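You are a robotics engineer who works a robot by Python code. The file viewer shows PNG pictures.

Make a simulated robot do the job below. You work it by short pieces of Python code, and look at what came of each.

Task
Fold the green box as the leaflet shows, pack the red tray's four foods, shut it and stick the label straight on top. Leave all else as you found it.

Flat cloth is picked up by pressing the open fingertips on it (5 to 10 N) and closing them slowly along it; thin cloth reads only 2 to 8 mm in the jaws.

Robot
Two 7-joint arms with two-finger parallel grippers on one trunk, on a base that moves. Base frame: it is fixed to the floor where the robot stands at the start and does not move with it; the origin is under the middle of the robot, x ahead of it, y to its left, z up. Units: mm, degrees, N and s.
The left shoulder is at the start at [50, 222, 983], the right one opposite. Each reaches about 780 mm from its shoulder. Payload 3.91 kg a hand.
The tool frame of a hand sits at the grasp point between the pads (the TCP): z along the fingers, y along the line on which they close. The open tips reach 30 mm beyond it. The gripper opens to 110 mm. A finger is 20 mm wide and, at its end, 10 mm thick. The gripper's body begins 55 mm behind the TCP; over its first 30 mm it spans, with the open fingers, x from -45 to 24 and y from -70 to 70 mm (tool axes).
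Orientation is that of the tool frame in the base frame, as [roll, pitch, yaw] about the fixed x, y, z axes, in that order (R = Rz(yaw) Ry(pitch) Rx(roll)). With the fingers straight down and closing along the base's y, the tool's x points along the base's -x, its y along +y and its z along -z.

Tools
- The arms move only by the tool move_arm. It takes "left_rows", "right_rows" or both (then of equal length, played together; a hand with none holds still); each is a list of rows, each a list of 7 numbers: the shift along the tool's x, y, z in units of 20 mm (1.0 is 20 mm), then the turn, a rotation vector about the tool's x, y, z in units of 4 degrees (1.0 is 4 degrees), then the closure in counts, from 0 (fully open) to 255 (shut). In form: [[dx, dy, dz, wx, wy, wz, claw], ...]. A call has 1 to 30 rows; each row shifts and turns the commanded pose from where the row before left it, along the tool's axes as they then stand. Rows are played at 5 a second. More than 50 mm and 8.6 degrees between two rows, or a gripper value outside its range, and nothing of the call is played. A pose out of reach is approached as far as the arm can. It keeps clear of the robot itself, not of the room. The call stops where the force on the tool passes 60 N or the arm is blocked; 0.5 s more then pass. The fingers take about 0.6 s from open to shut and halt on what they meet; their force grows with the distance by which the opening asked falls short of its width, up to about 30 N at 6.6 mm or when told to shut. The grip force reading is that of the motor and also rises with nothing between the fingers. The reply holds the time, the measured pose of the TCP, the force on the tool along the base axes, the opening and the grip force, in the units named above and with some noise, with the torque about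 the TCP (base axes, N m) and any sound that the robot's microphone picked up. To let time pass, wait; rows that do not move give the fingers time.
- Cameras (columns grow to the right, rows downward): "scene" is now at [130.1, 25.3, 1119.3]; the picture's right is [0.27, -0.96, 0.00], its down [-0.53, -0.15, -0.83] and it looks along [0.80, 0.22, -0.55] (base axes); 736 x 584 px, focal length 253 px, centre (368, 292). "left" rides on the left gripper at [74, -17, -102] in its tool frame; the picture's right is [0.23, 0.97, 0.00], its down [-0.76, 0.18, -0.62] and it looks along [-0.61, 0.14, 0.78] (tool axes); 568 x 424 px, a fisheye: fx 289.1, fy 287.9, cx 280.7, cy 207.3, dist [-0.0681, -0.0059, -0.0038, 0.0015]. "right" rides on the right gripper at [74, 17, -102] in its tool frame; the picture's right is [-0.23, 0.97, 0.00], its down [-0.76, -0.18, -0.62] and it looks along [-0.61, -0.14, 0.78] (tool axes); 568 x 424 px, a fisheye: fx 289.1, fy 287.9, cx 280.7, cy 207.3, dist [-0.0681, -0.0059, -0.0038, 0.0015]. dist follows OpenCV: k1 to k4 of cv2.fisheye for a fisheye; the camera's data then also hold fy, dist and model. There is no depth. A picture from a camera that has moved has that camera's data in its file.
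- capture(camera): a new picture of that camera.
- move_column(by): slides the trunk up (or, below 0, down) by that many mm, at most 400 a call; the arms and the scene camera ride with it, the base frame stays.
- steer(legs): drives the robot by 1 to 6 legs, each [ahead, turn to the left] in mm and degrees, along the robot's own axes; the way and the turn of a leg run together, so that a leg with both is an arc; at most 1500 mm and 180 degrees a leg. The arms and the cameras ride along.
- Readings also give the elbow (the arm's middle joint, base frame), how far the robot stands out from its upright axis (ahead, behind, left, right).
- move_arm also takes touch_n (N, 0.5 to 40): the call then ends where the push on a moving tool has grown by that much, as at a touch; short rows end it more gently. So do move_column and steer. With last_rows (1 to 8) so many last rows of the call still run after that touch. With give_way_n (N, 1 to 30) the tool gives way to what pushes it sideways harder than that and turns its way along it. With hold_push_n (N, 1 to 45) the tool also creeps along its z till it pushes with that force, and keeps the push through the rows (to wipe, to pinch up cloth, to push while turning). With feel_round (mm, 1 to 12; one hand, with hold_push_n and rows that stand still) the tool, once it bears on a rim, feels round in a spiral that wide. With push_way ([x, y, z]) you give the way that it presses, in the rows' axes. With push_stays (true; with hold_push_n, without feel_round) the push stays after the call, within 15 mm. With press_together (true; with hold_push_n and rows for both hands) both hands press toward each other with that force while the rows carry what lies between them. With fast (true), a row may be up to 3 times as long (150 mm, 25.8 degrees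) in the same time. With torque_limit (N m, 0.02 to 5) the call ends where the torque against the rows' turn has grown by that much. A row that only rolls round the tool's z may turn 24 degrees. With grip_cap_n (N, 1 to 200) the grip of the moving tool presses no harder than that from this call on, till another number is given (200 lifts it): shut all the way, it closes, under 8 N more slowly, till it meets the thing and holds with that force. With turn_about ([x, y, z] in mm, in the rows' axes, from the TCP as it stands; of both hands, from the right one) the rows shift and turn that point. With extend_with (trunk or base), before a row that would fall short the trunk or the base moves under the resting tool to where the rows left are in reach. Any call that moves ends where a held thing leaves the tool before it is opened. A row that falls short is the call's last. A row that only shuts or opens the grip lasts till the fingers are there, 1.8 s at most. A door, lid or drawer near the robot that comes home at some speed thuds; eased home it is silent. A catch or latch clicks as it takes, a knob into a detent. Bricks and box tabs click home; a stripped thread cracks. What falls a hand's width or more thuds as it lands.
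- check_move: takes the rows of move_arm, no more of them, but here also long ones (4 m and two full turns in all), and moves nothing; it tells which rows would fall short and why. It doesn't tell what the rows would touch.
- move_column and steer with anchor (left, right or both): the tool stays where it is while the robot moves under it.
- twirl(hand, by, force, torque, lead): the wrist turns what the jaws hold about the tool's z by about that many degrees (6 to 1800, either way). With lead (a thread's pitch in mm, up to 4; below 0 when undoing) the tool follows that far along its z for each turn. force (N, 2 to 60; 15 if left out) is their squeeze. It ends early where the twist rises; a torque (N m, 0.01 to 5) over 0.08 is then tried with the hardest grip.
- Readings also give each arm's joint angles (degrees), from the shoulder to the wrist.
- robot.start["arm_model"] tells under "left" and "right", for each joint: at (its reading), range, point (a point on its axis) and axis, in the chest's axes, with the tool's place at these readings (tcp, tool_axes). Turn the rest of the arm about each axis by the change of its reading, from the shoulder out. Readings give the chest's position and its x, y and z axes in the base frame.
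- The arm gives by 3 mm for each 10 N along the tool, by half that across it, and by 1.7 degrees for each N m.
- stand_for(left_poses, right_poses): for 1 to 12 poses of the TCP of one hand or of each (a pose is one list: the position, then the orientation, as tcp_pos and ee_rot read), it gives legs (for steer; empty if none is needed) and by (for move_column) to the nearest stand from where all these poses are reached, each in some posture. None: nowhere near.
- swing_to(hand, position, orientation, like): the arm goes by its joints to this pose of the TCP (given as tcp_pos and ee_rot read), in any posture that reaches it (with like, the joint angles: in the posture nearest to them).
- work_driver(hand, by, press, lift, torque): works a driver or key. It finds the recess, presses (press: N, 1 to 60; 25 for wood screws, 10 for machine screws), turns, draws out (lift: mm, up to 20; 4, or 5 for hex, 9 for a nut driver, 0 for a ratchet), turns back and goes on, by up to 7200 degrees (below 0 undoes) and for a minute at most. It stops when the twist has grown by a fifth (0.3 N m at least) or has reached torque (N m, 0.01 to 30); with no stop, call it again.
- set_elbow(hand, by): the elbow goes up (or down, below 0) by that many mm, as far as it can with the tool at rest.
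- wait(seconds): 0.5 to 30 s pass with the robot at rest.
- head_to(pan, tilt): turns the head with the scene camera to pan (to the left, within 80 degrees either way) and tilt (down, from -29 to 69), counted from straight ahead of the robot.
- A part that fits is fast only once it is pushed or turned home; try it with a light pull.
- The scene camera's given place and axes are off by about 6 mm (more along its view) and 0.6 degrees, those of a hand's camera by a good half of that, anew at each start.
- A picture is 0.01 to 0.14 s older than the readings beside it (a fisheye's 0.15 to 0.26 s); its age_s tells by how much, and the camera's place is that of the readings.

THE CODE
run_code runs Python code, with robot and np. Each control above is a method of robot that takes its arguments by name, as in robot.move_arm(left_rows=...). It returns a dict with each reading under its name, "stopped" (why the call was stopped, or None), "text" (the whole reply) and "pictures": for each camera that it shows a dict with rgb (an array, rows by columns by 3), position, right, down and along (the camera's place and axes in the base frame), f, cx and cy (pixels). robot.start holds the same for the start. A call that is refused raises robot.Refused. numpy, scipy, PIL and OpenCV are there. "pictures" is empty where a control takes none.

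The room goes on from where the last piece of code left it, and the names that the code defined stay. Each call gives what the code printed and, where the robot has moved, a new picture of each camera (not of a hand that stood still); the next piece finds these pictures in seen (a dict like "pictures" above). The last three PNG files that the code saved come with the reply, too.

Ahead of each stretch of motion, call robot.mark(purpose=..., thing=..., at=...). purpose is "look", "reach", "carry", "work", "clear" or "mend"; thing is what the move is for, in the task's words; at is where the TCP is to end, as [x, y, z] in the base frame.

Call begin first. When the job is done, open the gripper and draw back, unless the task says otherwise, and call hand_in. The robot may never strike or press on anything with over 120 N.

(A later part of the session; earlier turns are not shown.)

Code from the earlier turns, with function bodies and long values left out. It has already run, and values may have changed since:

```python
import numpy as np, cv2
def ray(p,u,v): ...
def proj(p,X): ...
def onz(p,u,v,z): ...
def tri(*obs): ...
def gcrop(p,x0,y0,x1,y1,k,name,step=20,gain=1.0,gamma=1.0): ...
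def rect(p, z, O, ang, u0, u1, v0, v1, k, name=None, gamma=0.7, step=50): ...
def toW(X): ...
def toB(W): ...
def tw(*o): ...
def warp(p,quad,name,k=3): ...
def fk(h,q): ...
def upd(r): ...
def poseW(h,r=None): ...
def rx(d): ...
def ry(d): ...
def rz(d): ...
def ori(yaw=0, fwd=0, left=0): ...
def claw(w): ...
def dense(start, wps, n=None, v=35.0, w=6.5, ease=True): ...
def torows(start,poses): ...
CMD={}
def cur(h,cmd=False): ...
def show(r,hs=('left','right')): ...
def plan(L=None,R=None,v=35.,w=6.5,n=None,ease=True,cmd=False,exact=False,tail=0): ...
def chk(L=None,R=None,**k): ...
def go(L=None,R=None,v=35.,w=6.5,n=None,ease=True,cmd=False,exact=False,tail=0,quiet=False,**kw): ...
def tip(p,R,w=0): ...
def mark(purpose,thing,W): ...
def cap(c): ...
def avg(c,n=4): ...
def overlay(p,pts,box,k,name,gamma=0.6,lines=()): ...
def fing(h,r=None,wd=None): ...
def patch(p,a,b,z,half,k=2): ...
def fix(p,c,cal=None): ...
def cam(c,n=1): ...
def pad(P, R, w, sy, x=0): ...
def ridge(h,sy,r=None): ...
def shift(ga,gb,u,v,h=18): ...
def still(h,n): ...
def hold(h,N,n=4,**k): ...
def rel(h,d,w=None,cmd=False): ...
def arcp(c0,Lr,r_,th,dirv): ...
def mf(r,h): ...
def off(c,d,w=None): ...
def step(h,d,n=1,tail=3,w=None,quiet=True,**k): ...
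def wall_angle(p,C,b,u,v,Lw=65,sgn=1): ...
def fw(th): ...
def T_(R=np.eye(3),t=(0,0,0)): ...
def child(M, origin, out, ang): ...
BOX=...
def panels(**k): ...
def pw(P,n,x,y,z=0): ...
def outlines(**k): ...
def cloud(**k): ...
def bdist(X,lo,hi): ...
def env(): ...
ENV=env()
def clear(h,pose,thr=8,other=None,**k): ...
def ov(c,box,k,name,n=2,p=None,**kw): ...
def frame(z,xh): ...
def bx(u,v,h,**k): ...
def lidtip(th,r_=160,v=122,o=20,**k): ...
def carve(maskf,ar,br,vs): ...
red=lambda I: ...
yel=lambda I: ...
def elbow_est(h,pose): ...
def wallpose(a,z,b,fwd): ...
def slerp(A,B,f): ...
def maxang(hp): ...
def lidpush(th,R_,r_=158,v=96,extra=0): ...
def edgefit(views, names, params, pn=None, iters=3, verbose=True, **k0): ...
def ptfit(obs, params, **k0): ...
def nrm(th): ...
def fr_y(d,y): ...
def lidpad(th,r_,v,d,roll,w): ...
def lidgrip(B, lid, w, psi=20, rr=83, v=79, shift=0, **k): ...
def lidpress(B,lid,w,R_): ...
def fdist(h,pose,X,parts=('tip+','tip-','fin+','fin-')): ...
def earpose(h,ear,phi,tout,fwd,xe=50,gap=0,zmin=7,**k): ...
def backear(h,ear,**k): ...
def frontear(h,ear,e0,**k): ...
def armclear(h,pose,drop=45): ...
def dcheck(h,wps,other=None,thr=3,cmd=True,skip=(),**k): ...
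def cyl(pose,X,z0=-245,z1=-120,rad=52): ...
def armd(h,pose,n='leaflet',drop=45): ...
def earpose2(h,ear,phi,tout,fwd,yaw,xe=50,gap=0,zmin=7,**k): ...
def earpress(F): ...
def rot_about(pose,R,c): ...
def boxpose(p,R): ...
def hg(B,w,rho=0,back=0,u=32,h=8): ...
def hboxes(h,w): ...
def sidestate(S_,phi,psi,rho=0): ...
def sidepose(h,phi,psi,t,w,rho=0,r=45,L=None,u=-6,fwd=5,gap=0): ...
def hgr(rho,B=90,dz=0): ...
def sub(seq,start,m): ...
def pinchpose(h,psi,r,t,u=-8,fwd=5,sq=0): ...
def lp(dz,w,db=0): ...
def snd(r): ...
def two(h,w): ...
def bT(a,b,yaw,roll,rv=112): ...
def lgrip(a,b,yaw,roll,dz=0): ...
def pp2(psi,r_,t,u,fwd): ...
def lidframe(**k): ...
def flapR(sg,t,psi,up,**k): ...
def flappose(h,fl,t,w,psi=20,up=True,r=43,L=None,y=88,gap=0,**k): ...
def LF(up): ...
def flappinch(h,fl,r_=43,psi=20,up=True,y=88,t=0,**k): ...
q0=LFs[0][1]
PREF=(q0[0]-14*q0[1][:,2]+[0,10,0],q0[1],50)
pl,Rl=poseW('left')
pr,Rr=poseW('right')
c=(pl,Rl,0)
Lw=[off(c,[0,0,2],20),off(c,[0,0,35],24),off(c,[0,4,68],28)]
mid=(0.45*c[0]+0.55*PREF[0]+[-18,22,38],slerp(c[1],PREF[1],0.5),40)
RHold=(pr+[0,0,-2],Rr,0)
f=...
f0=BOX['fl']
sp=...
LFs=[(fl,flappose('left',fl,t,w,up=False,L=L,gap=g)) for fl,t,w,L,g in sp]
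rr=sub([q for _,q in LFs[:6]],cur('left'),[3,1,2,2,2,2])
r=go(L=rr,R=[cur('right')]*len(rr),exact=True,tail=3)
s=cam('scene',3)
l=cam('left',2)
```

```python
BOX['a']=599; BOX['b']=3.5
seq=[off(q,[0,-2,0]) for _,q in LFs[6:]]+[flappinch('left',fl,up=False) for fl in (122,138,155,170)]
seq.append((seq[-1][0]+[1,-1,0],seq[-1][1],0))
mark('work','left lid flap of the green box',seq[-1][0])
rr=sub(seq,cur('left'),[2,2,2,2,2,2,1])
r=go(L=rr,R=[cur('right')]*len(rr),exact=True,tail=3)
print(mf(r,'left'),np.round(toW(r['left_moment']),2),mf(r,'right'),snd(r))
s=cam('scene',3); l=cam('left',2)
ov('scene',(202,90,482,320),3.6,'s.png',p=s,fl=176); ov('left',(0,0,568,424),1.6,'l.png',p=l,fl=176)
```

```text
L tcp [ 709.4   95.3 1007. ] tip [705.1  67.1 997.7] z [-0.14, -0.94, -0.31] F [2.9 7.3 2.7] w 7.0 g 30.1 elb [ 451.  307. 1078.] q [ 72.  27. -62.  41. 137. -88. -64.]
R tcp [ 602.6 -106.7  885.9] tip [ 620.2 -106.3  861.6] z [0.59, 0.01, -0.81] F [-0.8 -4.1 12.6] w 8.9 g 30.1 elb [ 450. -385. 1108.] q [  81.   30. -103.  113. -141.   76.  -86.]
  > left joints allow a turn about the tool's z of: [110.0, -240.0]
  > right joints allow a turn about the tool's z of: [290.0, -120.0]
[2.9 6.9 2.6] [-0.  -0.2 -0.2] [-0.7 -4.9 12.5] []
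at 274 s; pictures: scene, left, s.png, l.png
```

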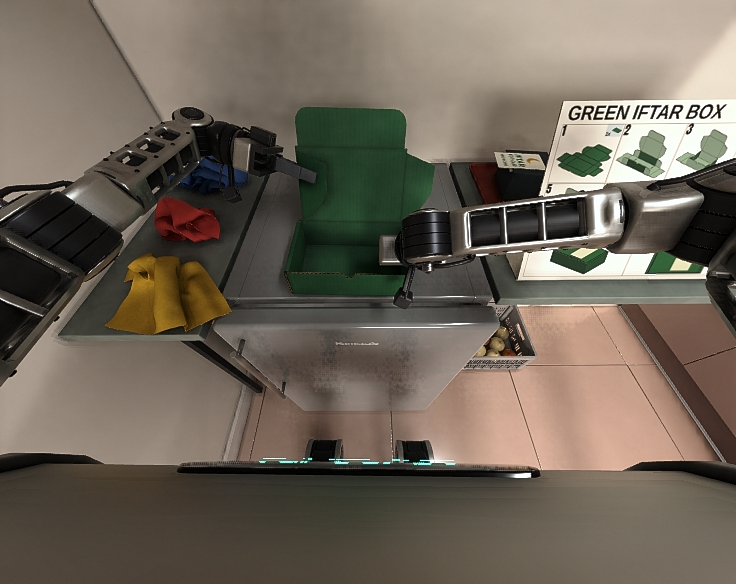

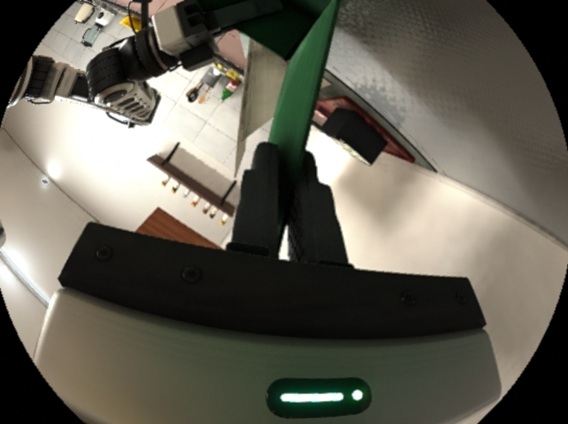

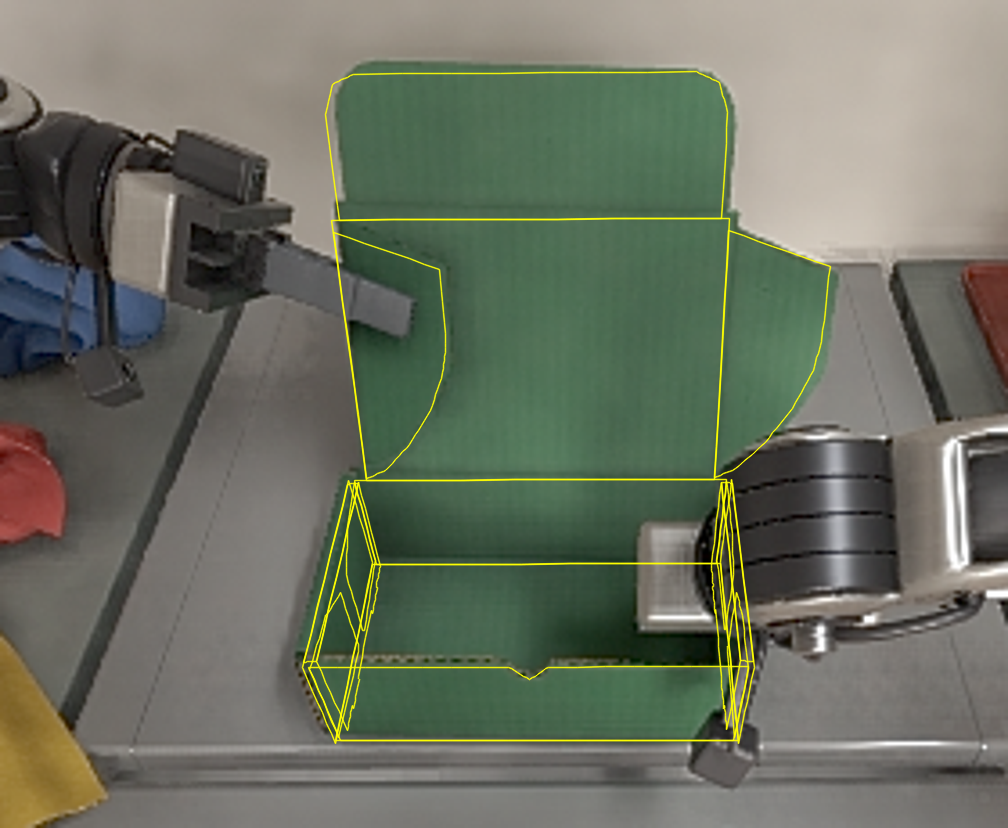

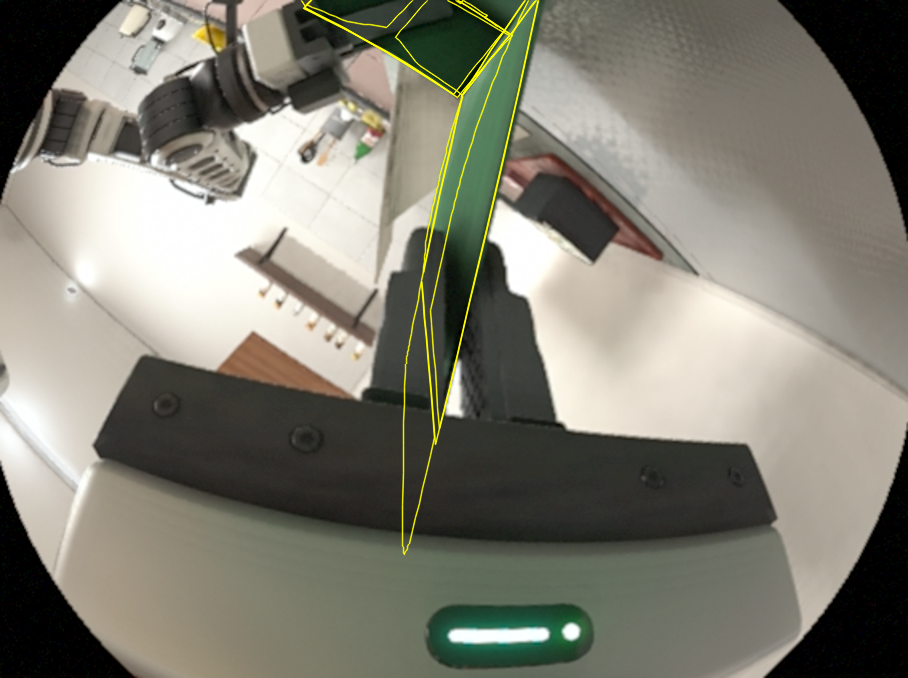

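```python
BOX.update(a=600,b=3,fl=176,lid=-21,fr=0)
def touchpose(h,panel,x,y,R_,w=0,gap=0,n=None,**k):
    P=panels(**k); X=cloud(**k)[panel]; c=pw(P,panel,x,y); n=-P[panel][0][:3,2] if n is None else np.array(n,float)
    for o in np.arange(75,-12,-0.5):
        pose=tip(c+o*n,R_,w)
        if fdist(h,pose,X)<1.5+gap: break
    return pose
print(panels()['fr'][1])
spec=[(0,38,6,42,9),(18,38,6,42,0),(38,37,8,42,0),(58,35,10,42,0),(78,32,14,42,0),(98,27,20,42,0),(118,22,26,42,0),(138,17,32,42,0),(155,13,36,42,0),(169,10,38,42,0)]
FRP=[(a_,touchpose('right','fr',x,86,ori(fwd=fw,left=t),gap=g,fr=a_)) for a_,t,fw,x,g in spec]
oth=cur('left')
for a_,q in FRP: print(a_,np.round(q[0]+30*q[1][:,2]),clear('right',q,thr=8,other=oth,fr=a_),'|',round(armd('right',q)),round(cyl(q,ENV['leaflet'])),elbow_est('right',q)[1])
spec=[(0,12,44,9),(18,12,44,0),(38,13,44,0),(58,15,45,0),(78,18,46,0),(98,24,46,0),(118,32,46,0),(136,40,46,0)]
TKP=[(a_,touchpose('right','tuck',x,-5,ori(fwd=fw),gap=g,fr=88,tuck=a_)) for a_,fw,x,g in spec]
for a_,q in TKP: print(a_,np.round(q[0]+30*q[1][:,2]),clear('right',q,thr=8,other=oth,fr=88,tuck=a_),'|',elbow_est('right',q)[1])
```

```text
[[  0.   1.]
 [ 12.   6.]
 [ 28.  21.]
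 [ 42.  40.]
 [ 51.  60.]
 [ 54.  75.]
 [ 54. 111.]
 [  0. 128.]]
0 [ 742. -141.  979.]  | 28 32 536
18 [ 716. -146.  991.] tip+/fr 6; fin+/fr 1 | 42 42 509
38 [ 697. -143.  999.] tip+/fr 4; fin+/fr 1 | 64 62 483
58 [ 682. -134. 1006.] tip+/fr 1; fin+/fr 2 | 92 90 461
78 [ 672. -120. 1010.] tip+/fr 1; fin+/fr 5 | 125 122 437
98 [ 668. -104. 1012.] tip+/fr 1; fin+/fr 6 | 157 158 415
118 [ 669.  -89. 1012.] tip+/fr 1 | 172 189 401
138 [ 676.  -74. 1009.] tip+/fr 1; tip-/fr 7 | 175 215 397
155 [ 685.  -64. 1004.] tip+/fr 1; tip-/fr 4 | 170 231 402
169 [ 696.  -59. 1000.] tip-/lid 8; tip+/fr 1; tip-/fr 1 | 165 239 411
0 [ 779.   -2. 1063.]  | 616
18 [ 749.   -2. 1080.] tip+/tuck 3; tip-/tuck 3; fin+/tuck 1; fin-/tuck 1 | 594
38 [ 727.   -2. 1083.] tip+/tuck 1; tip-/tuck 1; fin+/tuck 1; fin-/tuck 1 | 572
58 [ 710.   -2. 1081.] tip+/tuck 1; tip-/tuck 1; fin+/tuck 7; fin-/tuck 7 | 550
78 [ 695.   -2. 1073.] tip+/tuck 1; tip-/tuck 1 | 525
98 [ 684.   -2. 1057.] tip+/tuck 1; tip-/tuck 1 | 493
118 [ 680.   -2. 1039.] tip+/tuck 1; tip-/tuck 1 | 461
136 [ 683.   -2. 1024.] tip+/tuck 1; tip-/tuck 1 | 438
at 274 s; pictures: none, as the robot has not moved
```

```python
spec=[(0,17,20,-64,44,9),(18,17,18,-62,44,0),(38,17,15,-60,44,0),(58,18,12,-57,45,0),(78,20,9,-54,46,0),(98,25,6,-51,46,0),(118,32,3,-48,46,0),(136,40,0,-46,46,0)]
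TKP=[(a_,touchpose('right','tuck',x,v,ori(fwd=fw,left=t),gap=g,fr=88,tuck=a_)) for a_,fw,t,v,x,g in spec]
for a_,q in TKP: print(a_,np.round(q[0]+30*q[1][:,2]),clear('right',q,thr=8,other=oth,fr=88,tuck=a_),'|',elbow_est('right',q)[1])
pr,Rr=poseW('right'); CMD['right']=(pr-[0,0,6.5],Rr,0); CMD['left']=cur('left')
t0=FRP[0][1][0]+30*FRP[0][1][1][:,2]
Rw=[(pr+[0,0,2],Rr,20),(pr+[-3,0,35],Rr,24),(pr+[0,-8,72],ry(4)@Rr,22),tip((665,-178,985),ori(fwd=20,left=14),8),tip((735,-188,995),ori(fwd=11,left=26),0),FRP[0][1]]
dcheck('right',Rw,other=oth,thr=5,skip=('iR','oR','sR','eFR','eBR','base','table','leaflet'))
rows,ps=plan(R=Rw,cmd=True,v=10,w=3); print(min(round(cyl(q,ENV['leaflet'])) for q in ps['right']),min(round(armd('right',q)) for q in ps['right']))
chk(R=Rw+[q for _,q in FRP[1:]],cmd=True)
```

```text
0 [ 784.  -61. 1060.]  | 559
18 [ 752.  -59. 1079.] tip+/tuck 5; tip-/tuck 6; fin+/tuck 3; fin-/tuck 1 | 535
38 [ 729.  -57. 1084.] tip+/tuck 3; tip-/tuck 2; fin+/tuck 3; fin-/tuck 1 | 519
58 [ 711.  -54. 1082.] tip+/tuck 3; tip-/tuck 1; fin+/tuck 8; fin-/tuck 5 | 503
78 [ 695.  -51. 1073.] tip+/tuck 2; tip-/tuck 1 | 484
98 [ 685.  -48. 1059.] tip+/tuck 3; tip-/tuck 1 | 459
118 [ 680.  -45. 1040.] tip+/tuck 2; tip-/tuck 1 | 435
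136 [ 683.  -43. 1024.] tip+/tuck 1; tip-/tuck 1 | 416
dcheck right []
32 28
check(19): every row is in reach
at 274 s; pictures: scene
```

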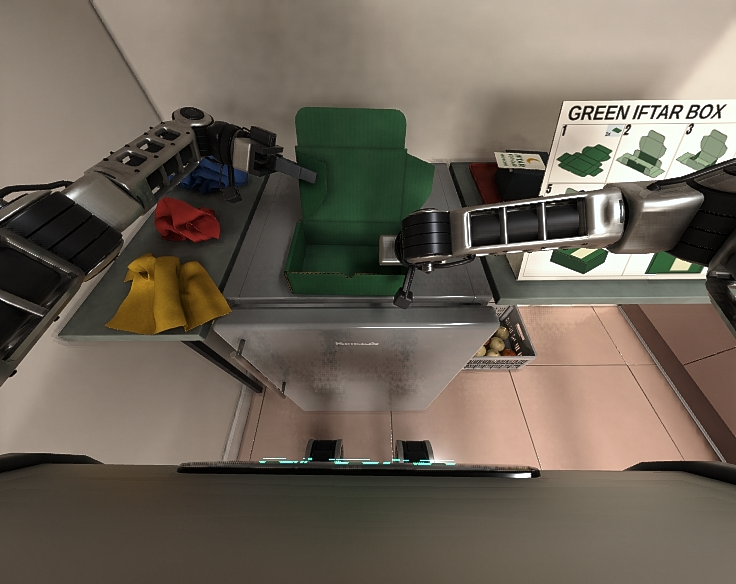

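```python
Lh=off(cur('left',True),[0,2.5,0])
mark('reach','right lid flap of the green box',FRP[0][1][0])
r=go(R=Rw,L=[Lh],cmd=True,v=26,tail=1); print(snd(r))
s=cam('scene',3); r_=cam('right',2)
ov('scene',(222,70,562,320),3,'s.png',p=s); ov('right',(0,0,568,424),1.6,'r.png',p=r_)
```

```text
L tcp [ 708.5   92.7 1006. ] tip [704.3  64.4 996.9] z [-0.14, -0.94, -0.3] F [-1.  -0.9  1. ] w 6.7 g 30.4 elb [ 449.  308. 1078.] q [ 71.  27. -62.  42. 137. -88. -64.]
R tcp [ 738.9 -156.5 1003.9] tip [ 742.  -138.5  980.1] z [0.1, 0.6, -0.79] F [-1.  -0.3  0.3] w 0.1 g 23.4 elb [ 451. -382. 1124.] q [  83.   29.  -75.   57.  -71.   74. -154.]
  > left joints allow a turn about the tool's z of: [110.0, -240.0]
  > right joints allow a turn about the tool's z of: [340.0, -10.0]
[]
at 278 s; pictures: scene, right, s.png, r.png
```

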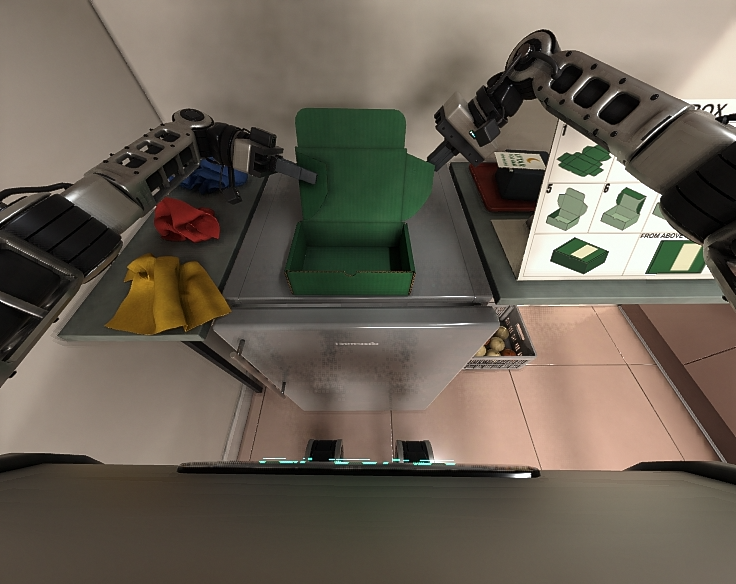

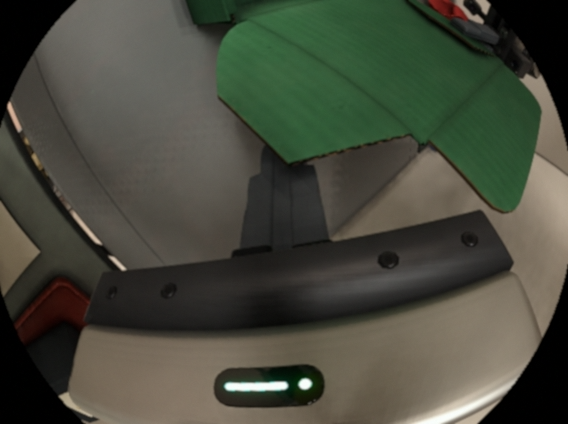

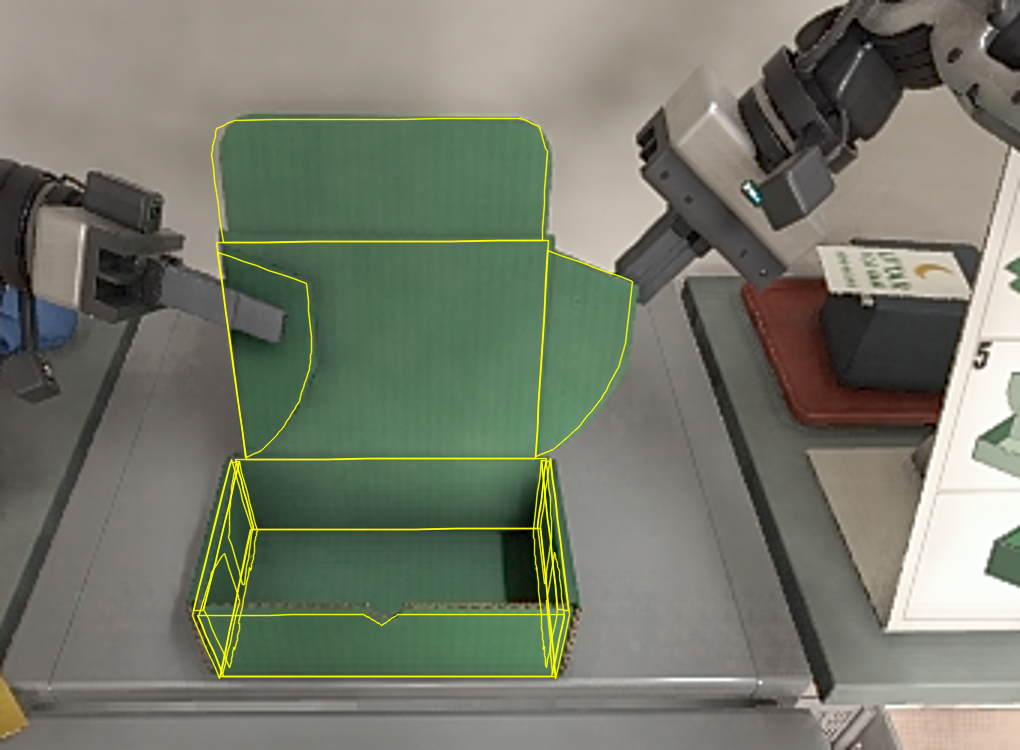

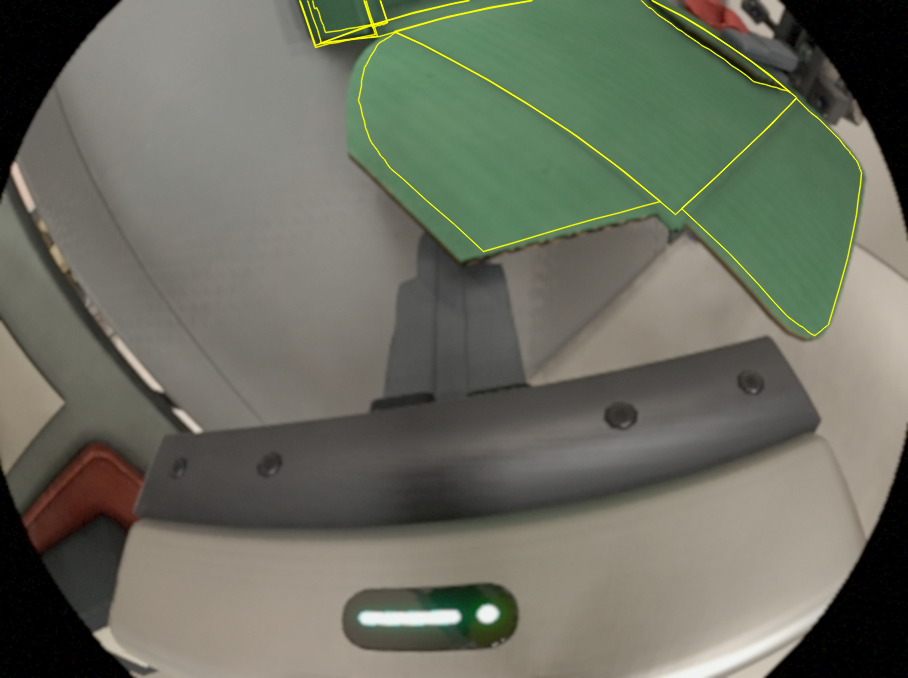

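```python
seq=[off(q,[0,-1.5,0]) for _,q in FRP[1:]]
mark('work','right lid flap of the green box',seq[-1][0])
r=go(R=seq,L=[cur('left',True)],cmd=True,v=12,tail=2); print(mf(r,'right'),mf(r,'left'),snd(r))
s=cam('scene',3); r_=cam('right',2); l=cam('left',2)
ov('scene',(222,70,562,320),3,'s.png',p=s,fr=169); ov('right',(0,0,568,424),1.6,'r.png',p=r_,fr=169); ov('left',(100,0,400,260),3,'l.png',p=l,fr=169)
```

```text
L tcp [ 709.7   94.9 1007.4] tip [705.4  66.6 998.3] z [-0.14, -0.94, -0.3] F [0.4 1.  0.3] w 6.7 g 29.9 elb [ 452.  309. 1073.] q [ 71.  27. -62.  42. 137. -88. -64.]
R tcp [ 676.6  -61.1 1024.4] tip [ 695.   -57.3 1001. ] z [0.62, 0.13, -0.78] F [-0.2 -0.3  2. ] w 0.1 g 23.5 elb [ 463. -354. 1181.] q [  96.   24.  -94.   99. -121.   72.  -96.]
  > left joints allow a turn about the tool's z of: [110.0, -240.0]
  > right joints allow a turn about the tool's z of: [300.0, -80.0]
[-0.9 -0.8  0.2] [0.7 1.4 0.3] []
at 282 s; pictures: scene, right, s.png, r.png, l.png
```

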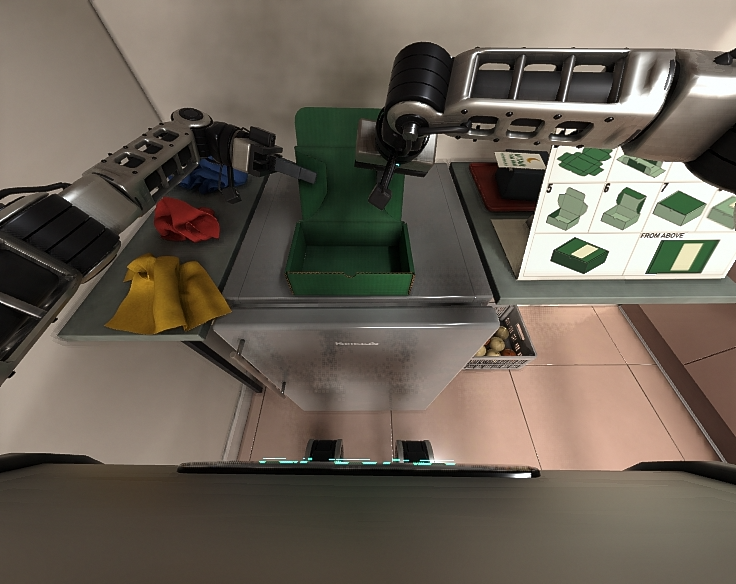

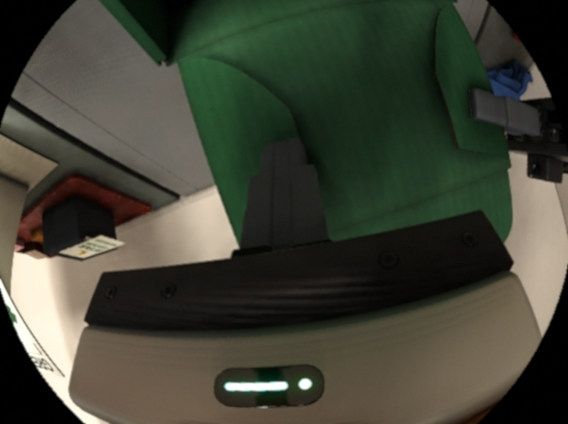

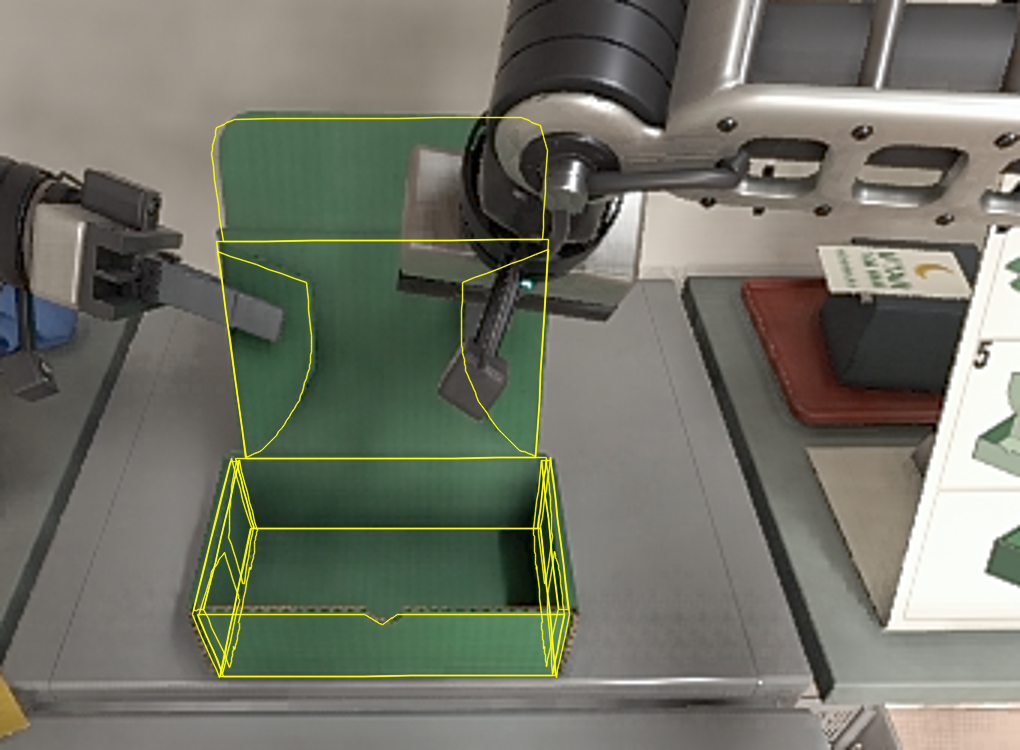

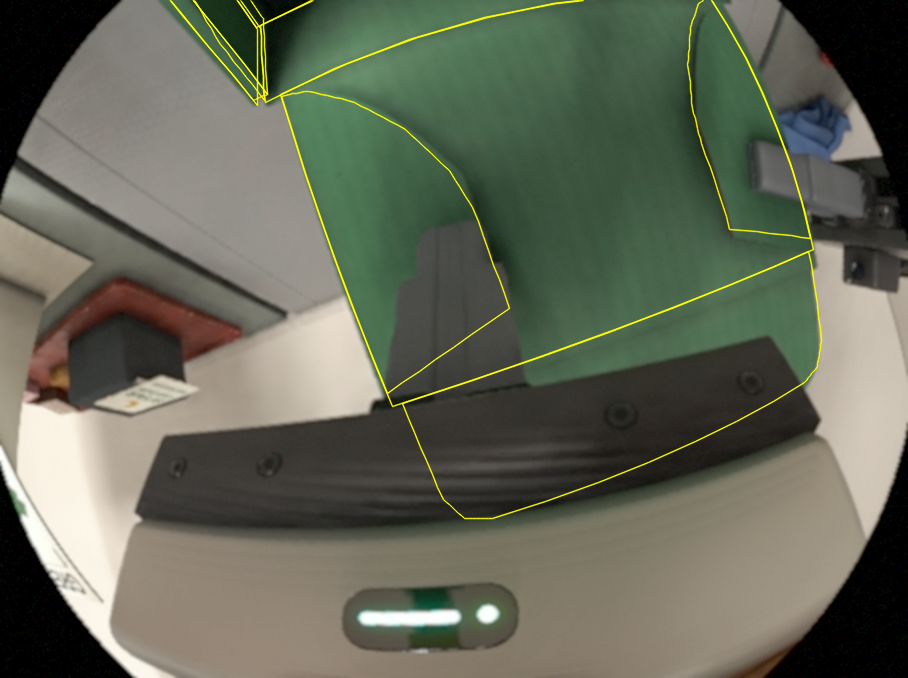

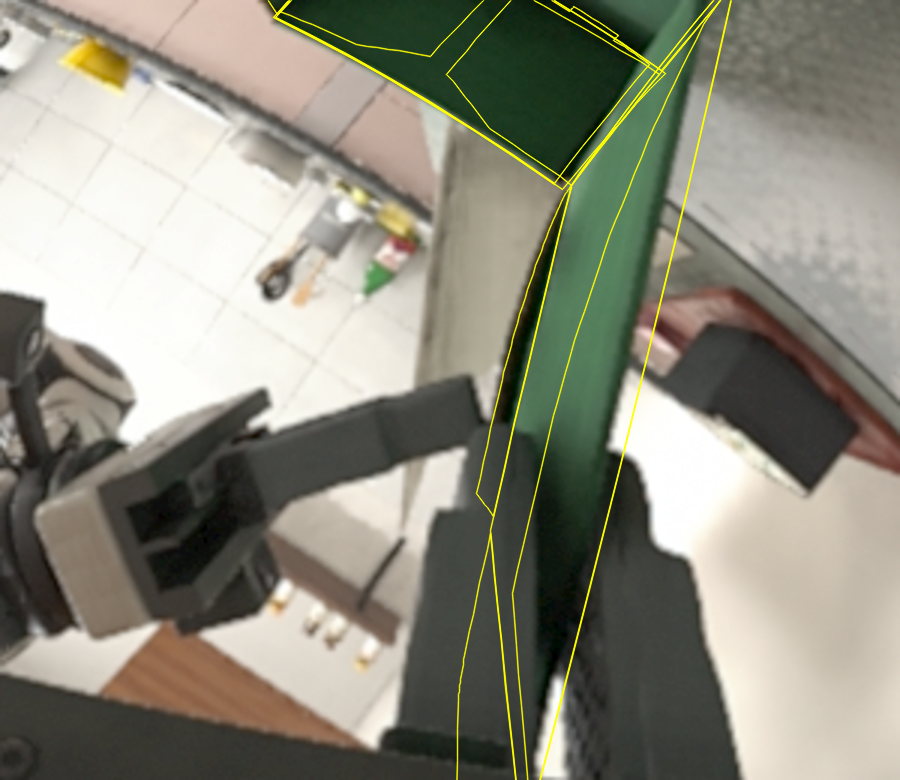

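```python
R7=r_; S7=s; L7=l
FRd=dict(FRP); BOX['fr']=88
t0=TKP[0][1][0]+30*TKP[0][1][1][:,2]
Rw=[off(FRd[155],[0,-1,1]),off(FRd[118],[0,-2,6]),off(FRd[98],[0,-6,14]),tip((680,-130,1040),ori(fwd=20,left=24)),tip((735,-132,1060),ori(fwd=18,left=22)),tip((783,-112,1064),ori(fwd=17,left=21)),off(TKP[0][1],[0,0,3])]
dcheck('right',Rw,other=oth,thr=5,skip=('/fr',))
rows,ps=plan(R=Rw,cmd=True,v=10,w=3); print(min(round(cyl(q,ENV['leaflet'])) for q in ps['right']),min(round(armd('right',q)) for q in ps['right']))
chk(R=Rw+[q for _,q in TKP[1:]],cmd=True)
mark('reach','tuck flap of the green box',Rw[-1][0])
r=go(R=Rw,L=[cur('left',True)],cmd=True,v=20,tail=1); print(mf(r,'right'),mf(r,'left'),snd(r))
s=cam('scene',3); r_=cam('right',2); l=cam('left',2)
ov('scene',(222,70,562,320),3,'s.png',p=s); ov('right',(0,0,568,424),1.6,'r.png',p=r_)
```

```text
dcheck right []
136 133
check(17): every row is in reach
L tcp [ 709.4   94.4 1007.3] tip [705.1  66.2 998.1] z [-0.14, -0.94, -0.31] F [-0.3  0.3  0.9] w 6.6 g 30.4 elb [ 452.  309. 1073.] q [ 71.  27. -62.  42. 137. -88. -64.]
R tcp [ 774.1  -68.  1091.3] tip [ 782.8  -58.6 1064.2] z [0.29, 0.31, -0.9] F [-0.8 -0.3  0.2] w 0.1 g 23.3 elb [ 478. -273. 1202.] q [  99.    7.  -82.   42.  -86.   78. -142.]
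  > left joints allow a turn about the tool's z of: [110.0, -240.0]
  > right joints allow a turn about the tool's z of: [310.0, -30.0]
[-0.8 -0.3  0.2] [-0.3  0.3  0.9] []
at 286 s; pictures: scene, right, s.png, r.png
```

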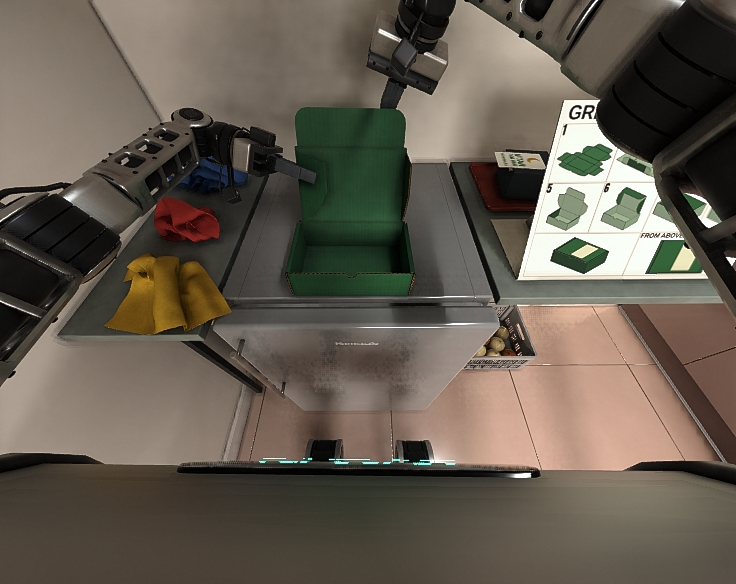

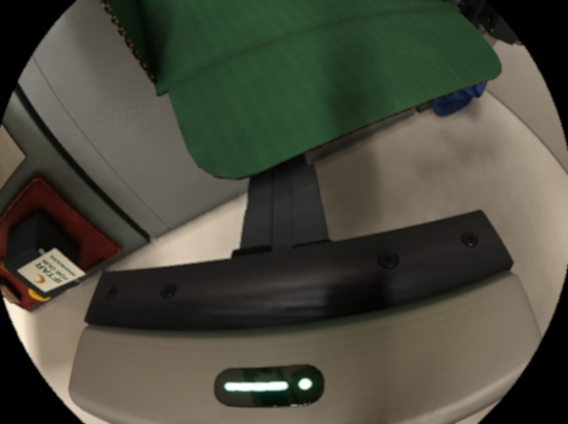

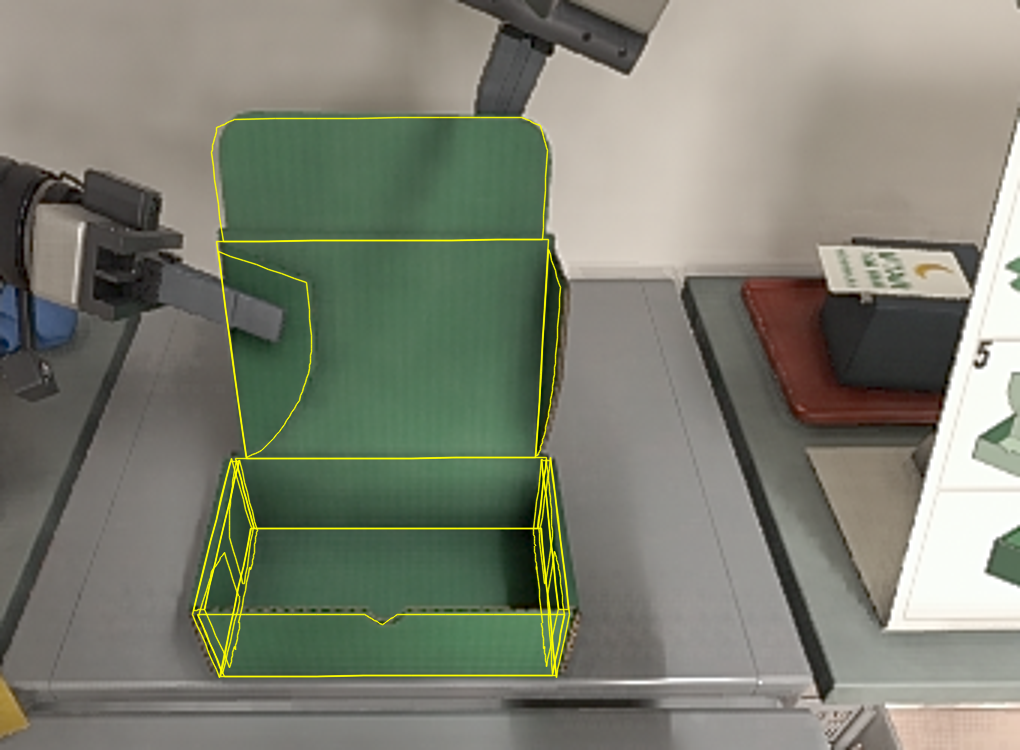

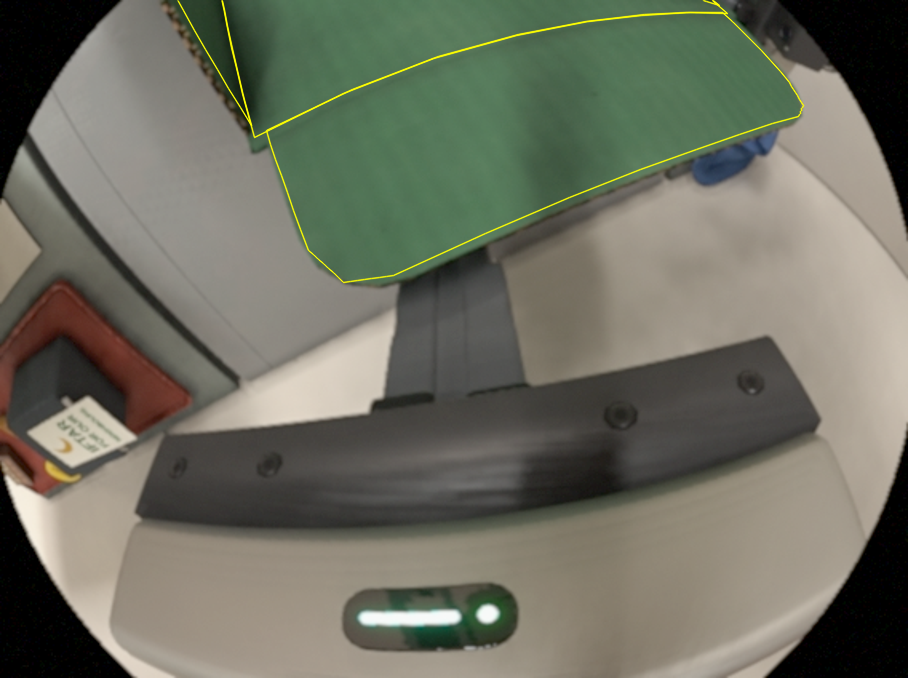

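```python
R8=cam('right',4); BOX['fr']=85
seq=[off(q,[0.5,0,2]) for _,q in TKP[1:]]
mark('work','tuck flap of the green box',seq[-1][0])
r=go(R=seq,L=[cur('left',True)],cmd=True,v=12,tail=2); print(mf(r,'right'),mf(r,'left'),snd(r))
s=cam('scene',3); r_=cam('right',4); l=cam('left',2); R9=r_
ov('right',(0,0,568,424),1.6,'r.png',p=r_,tuck=136); ov('left',(100,0,400,260),3,'l.png',p=l,tuck=136)
gcrop(R8,0,160,130,320,6,'t.png',step=20,gamma=0.7)
```

```text
L tcp [ 707.7   94.6 1006.9] tip [703.3  66.4 997.7] z [-0.15, -0.94, -0.31] F [-1.4  0.2 -0.5] w 6.7 g 29.9 elb [ 450.  310. 1076.] q [ 71.  27. -62.  41. 137. -88. -64.]
R tcp [ 663.4  -39.1 1051.2] tip [ 682.8  -39.4 1028.3] z [0.65, -0.01, -0.76] F [ 0.3 -0.1  2. ] w 0.1 g 23.5 elb [ 465. -313. 1228.] q [ 105.   15. -100.   97. -117.   78.  -94.]
  > left joints allow a turn about the tool's z of: [110.0, -240.0]
  > right joints allow a turn about the tool's z of: [300.0, -80.0]
[ 0.5 -1.   3.5] [-1.1  0.8 -0.1] []
at 289 s; pictures: scene, right, r.png, l.png, t.png
```

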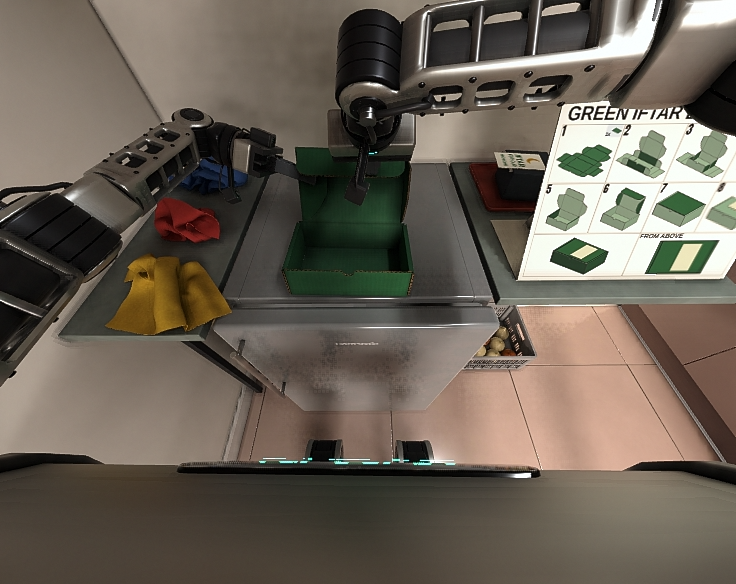

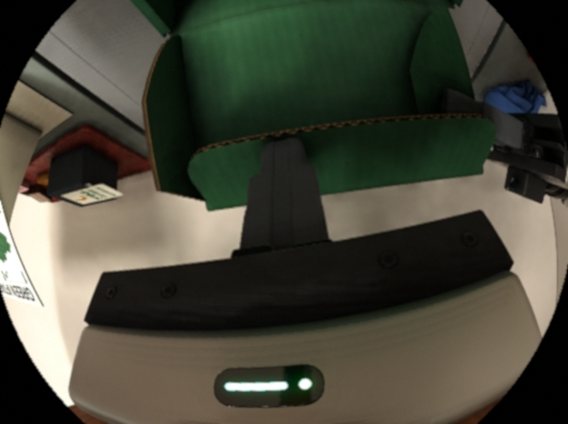

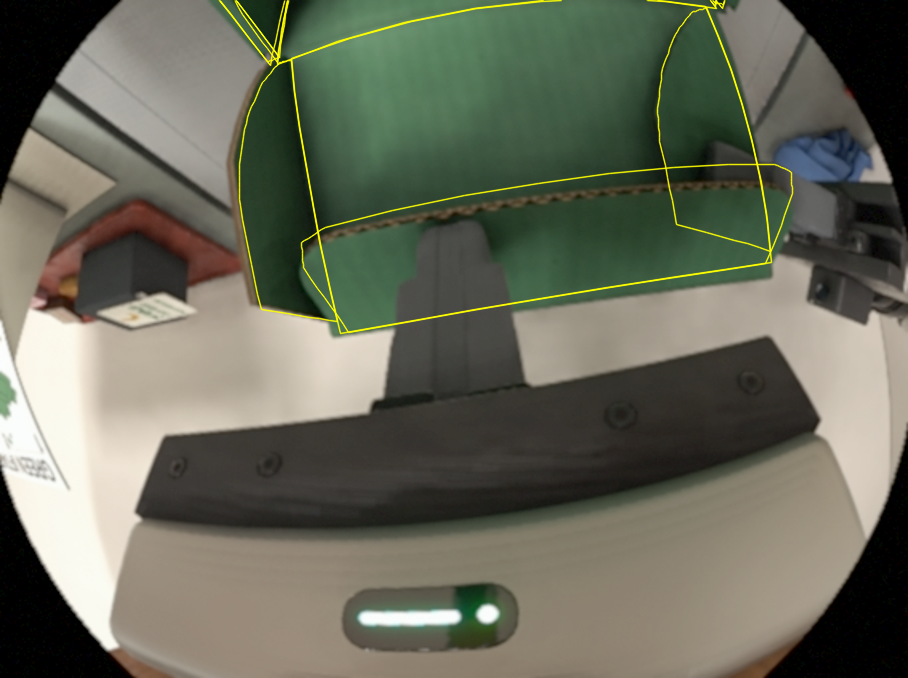

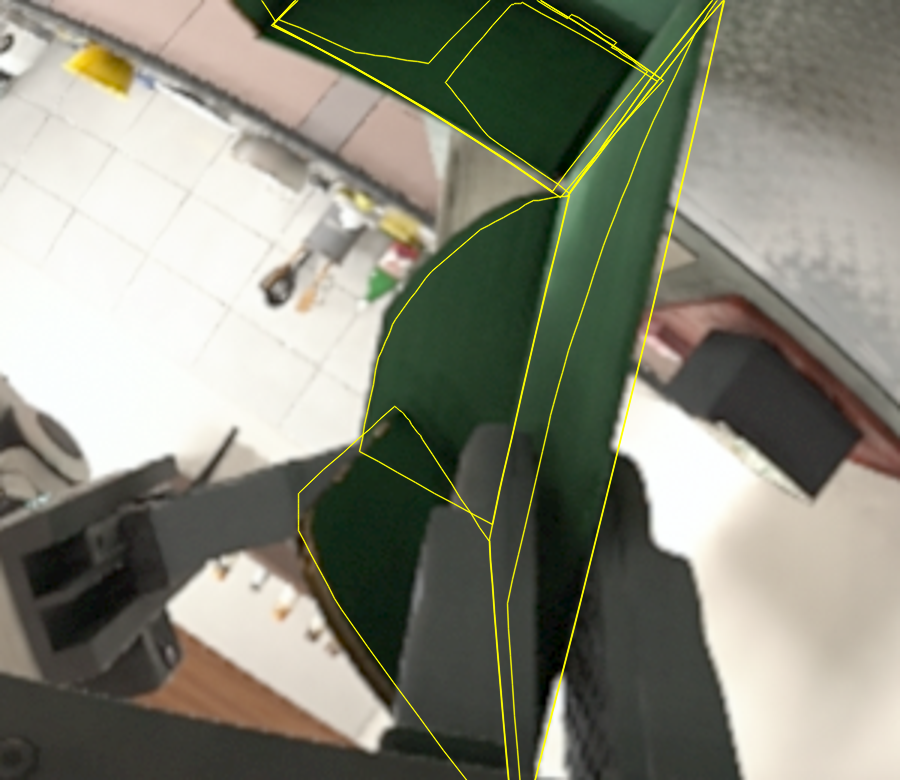

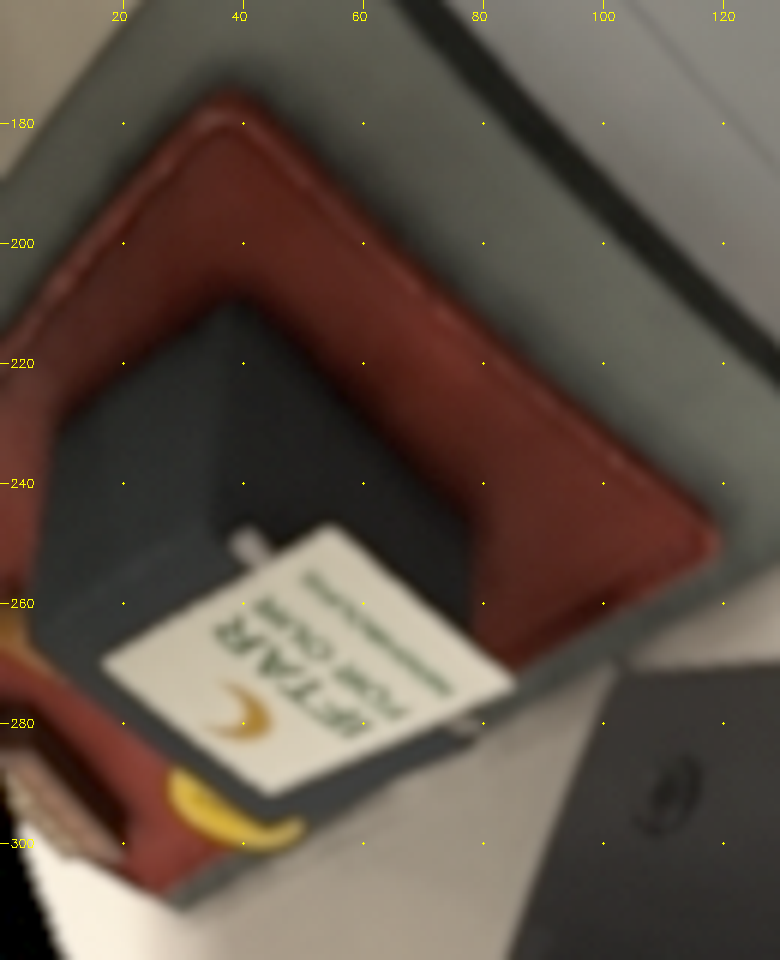

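```python
for nm,uv,z in (('tray FL',(38,175),866),('tray BL',(120,250),866),('tray BR',(25,310),866),('tray front edge',(0,214),866),('yellow a',(29,289),880),('yellow b',(49,297),880),('brown',(18,298),885),('orange',(2,264),880)):
    print(nm,np.round(toW(onz(R8,*uv,z))))
gcrop(R9,10,115,160,215,6.5,'t.png',step=10,gamma=0.7); gcrop(R7,5,165,160,270,6.5,'t2.png',step=10,gamma=0.7)
s=cam('scene',4); gcrop(s,460,140,560,220,9,'t3.png',step=10,gamma=0.7)
```

```text
tray FL [ 792. -334.  866.]
tray BL [1004. -335.  866.]
tray BR [1016. -757.  866.]
tray front edge [ 786. -464.  866.]
yellow a [ 951. -601.  880.]
yellow b [1005. -583.  880.]
brown [ 948. -669.  885.]
orange [ 853. -578.  880.]
at 289 s; pictures: t.png, t2.png, t3.png
```

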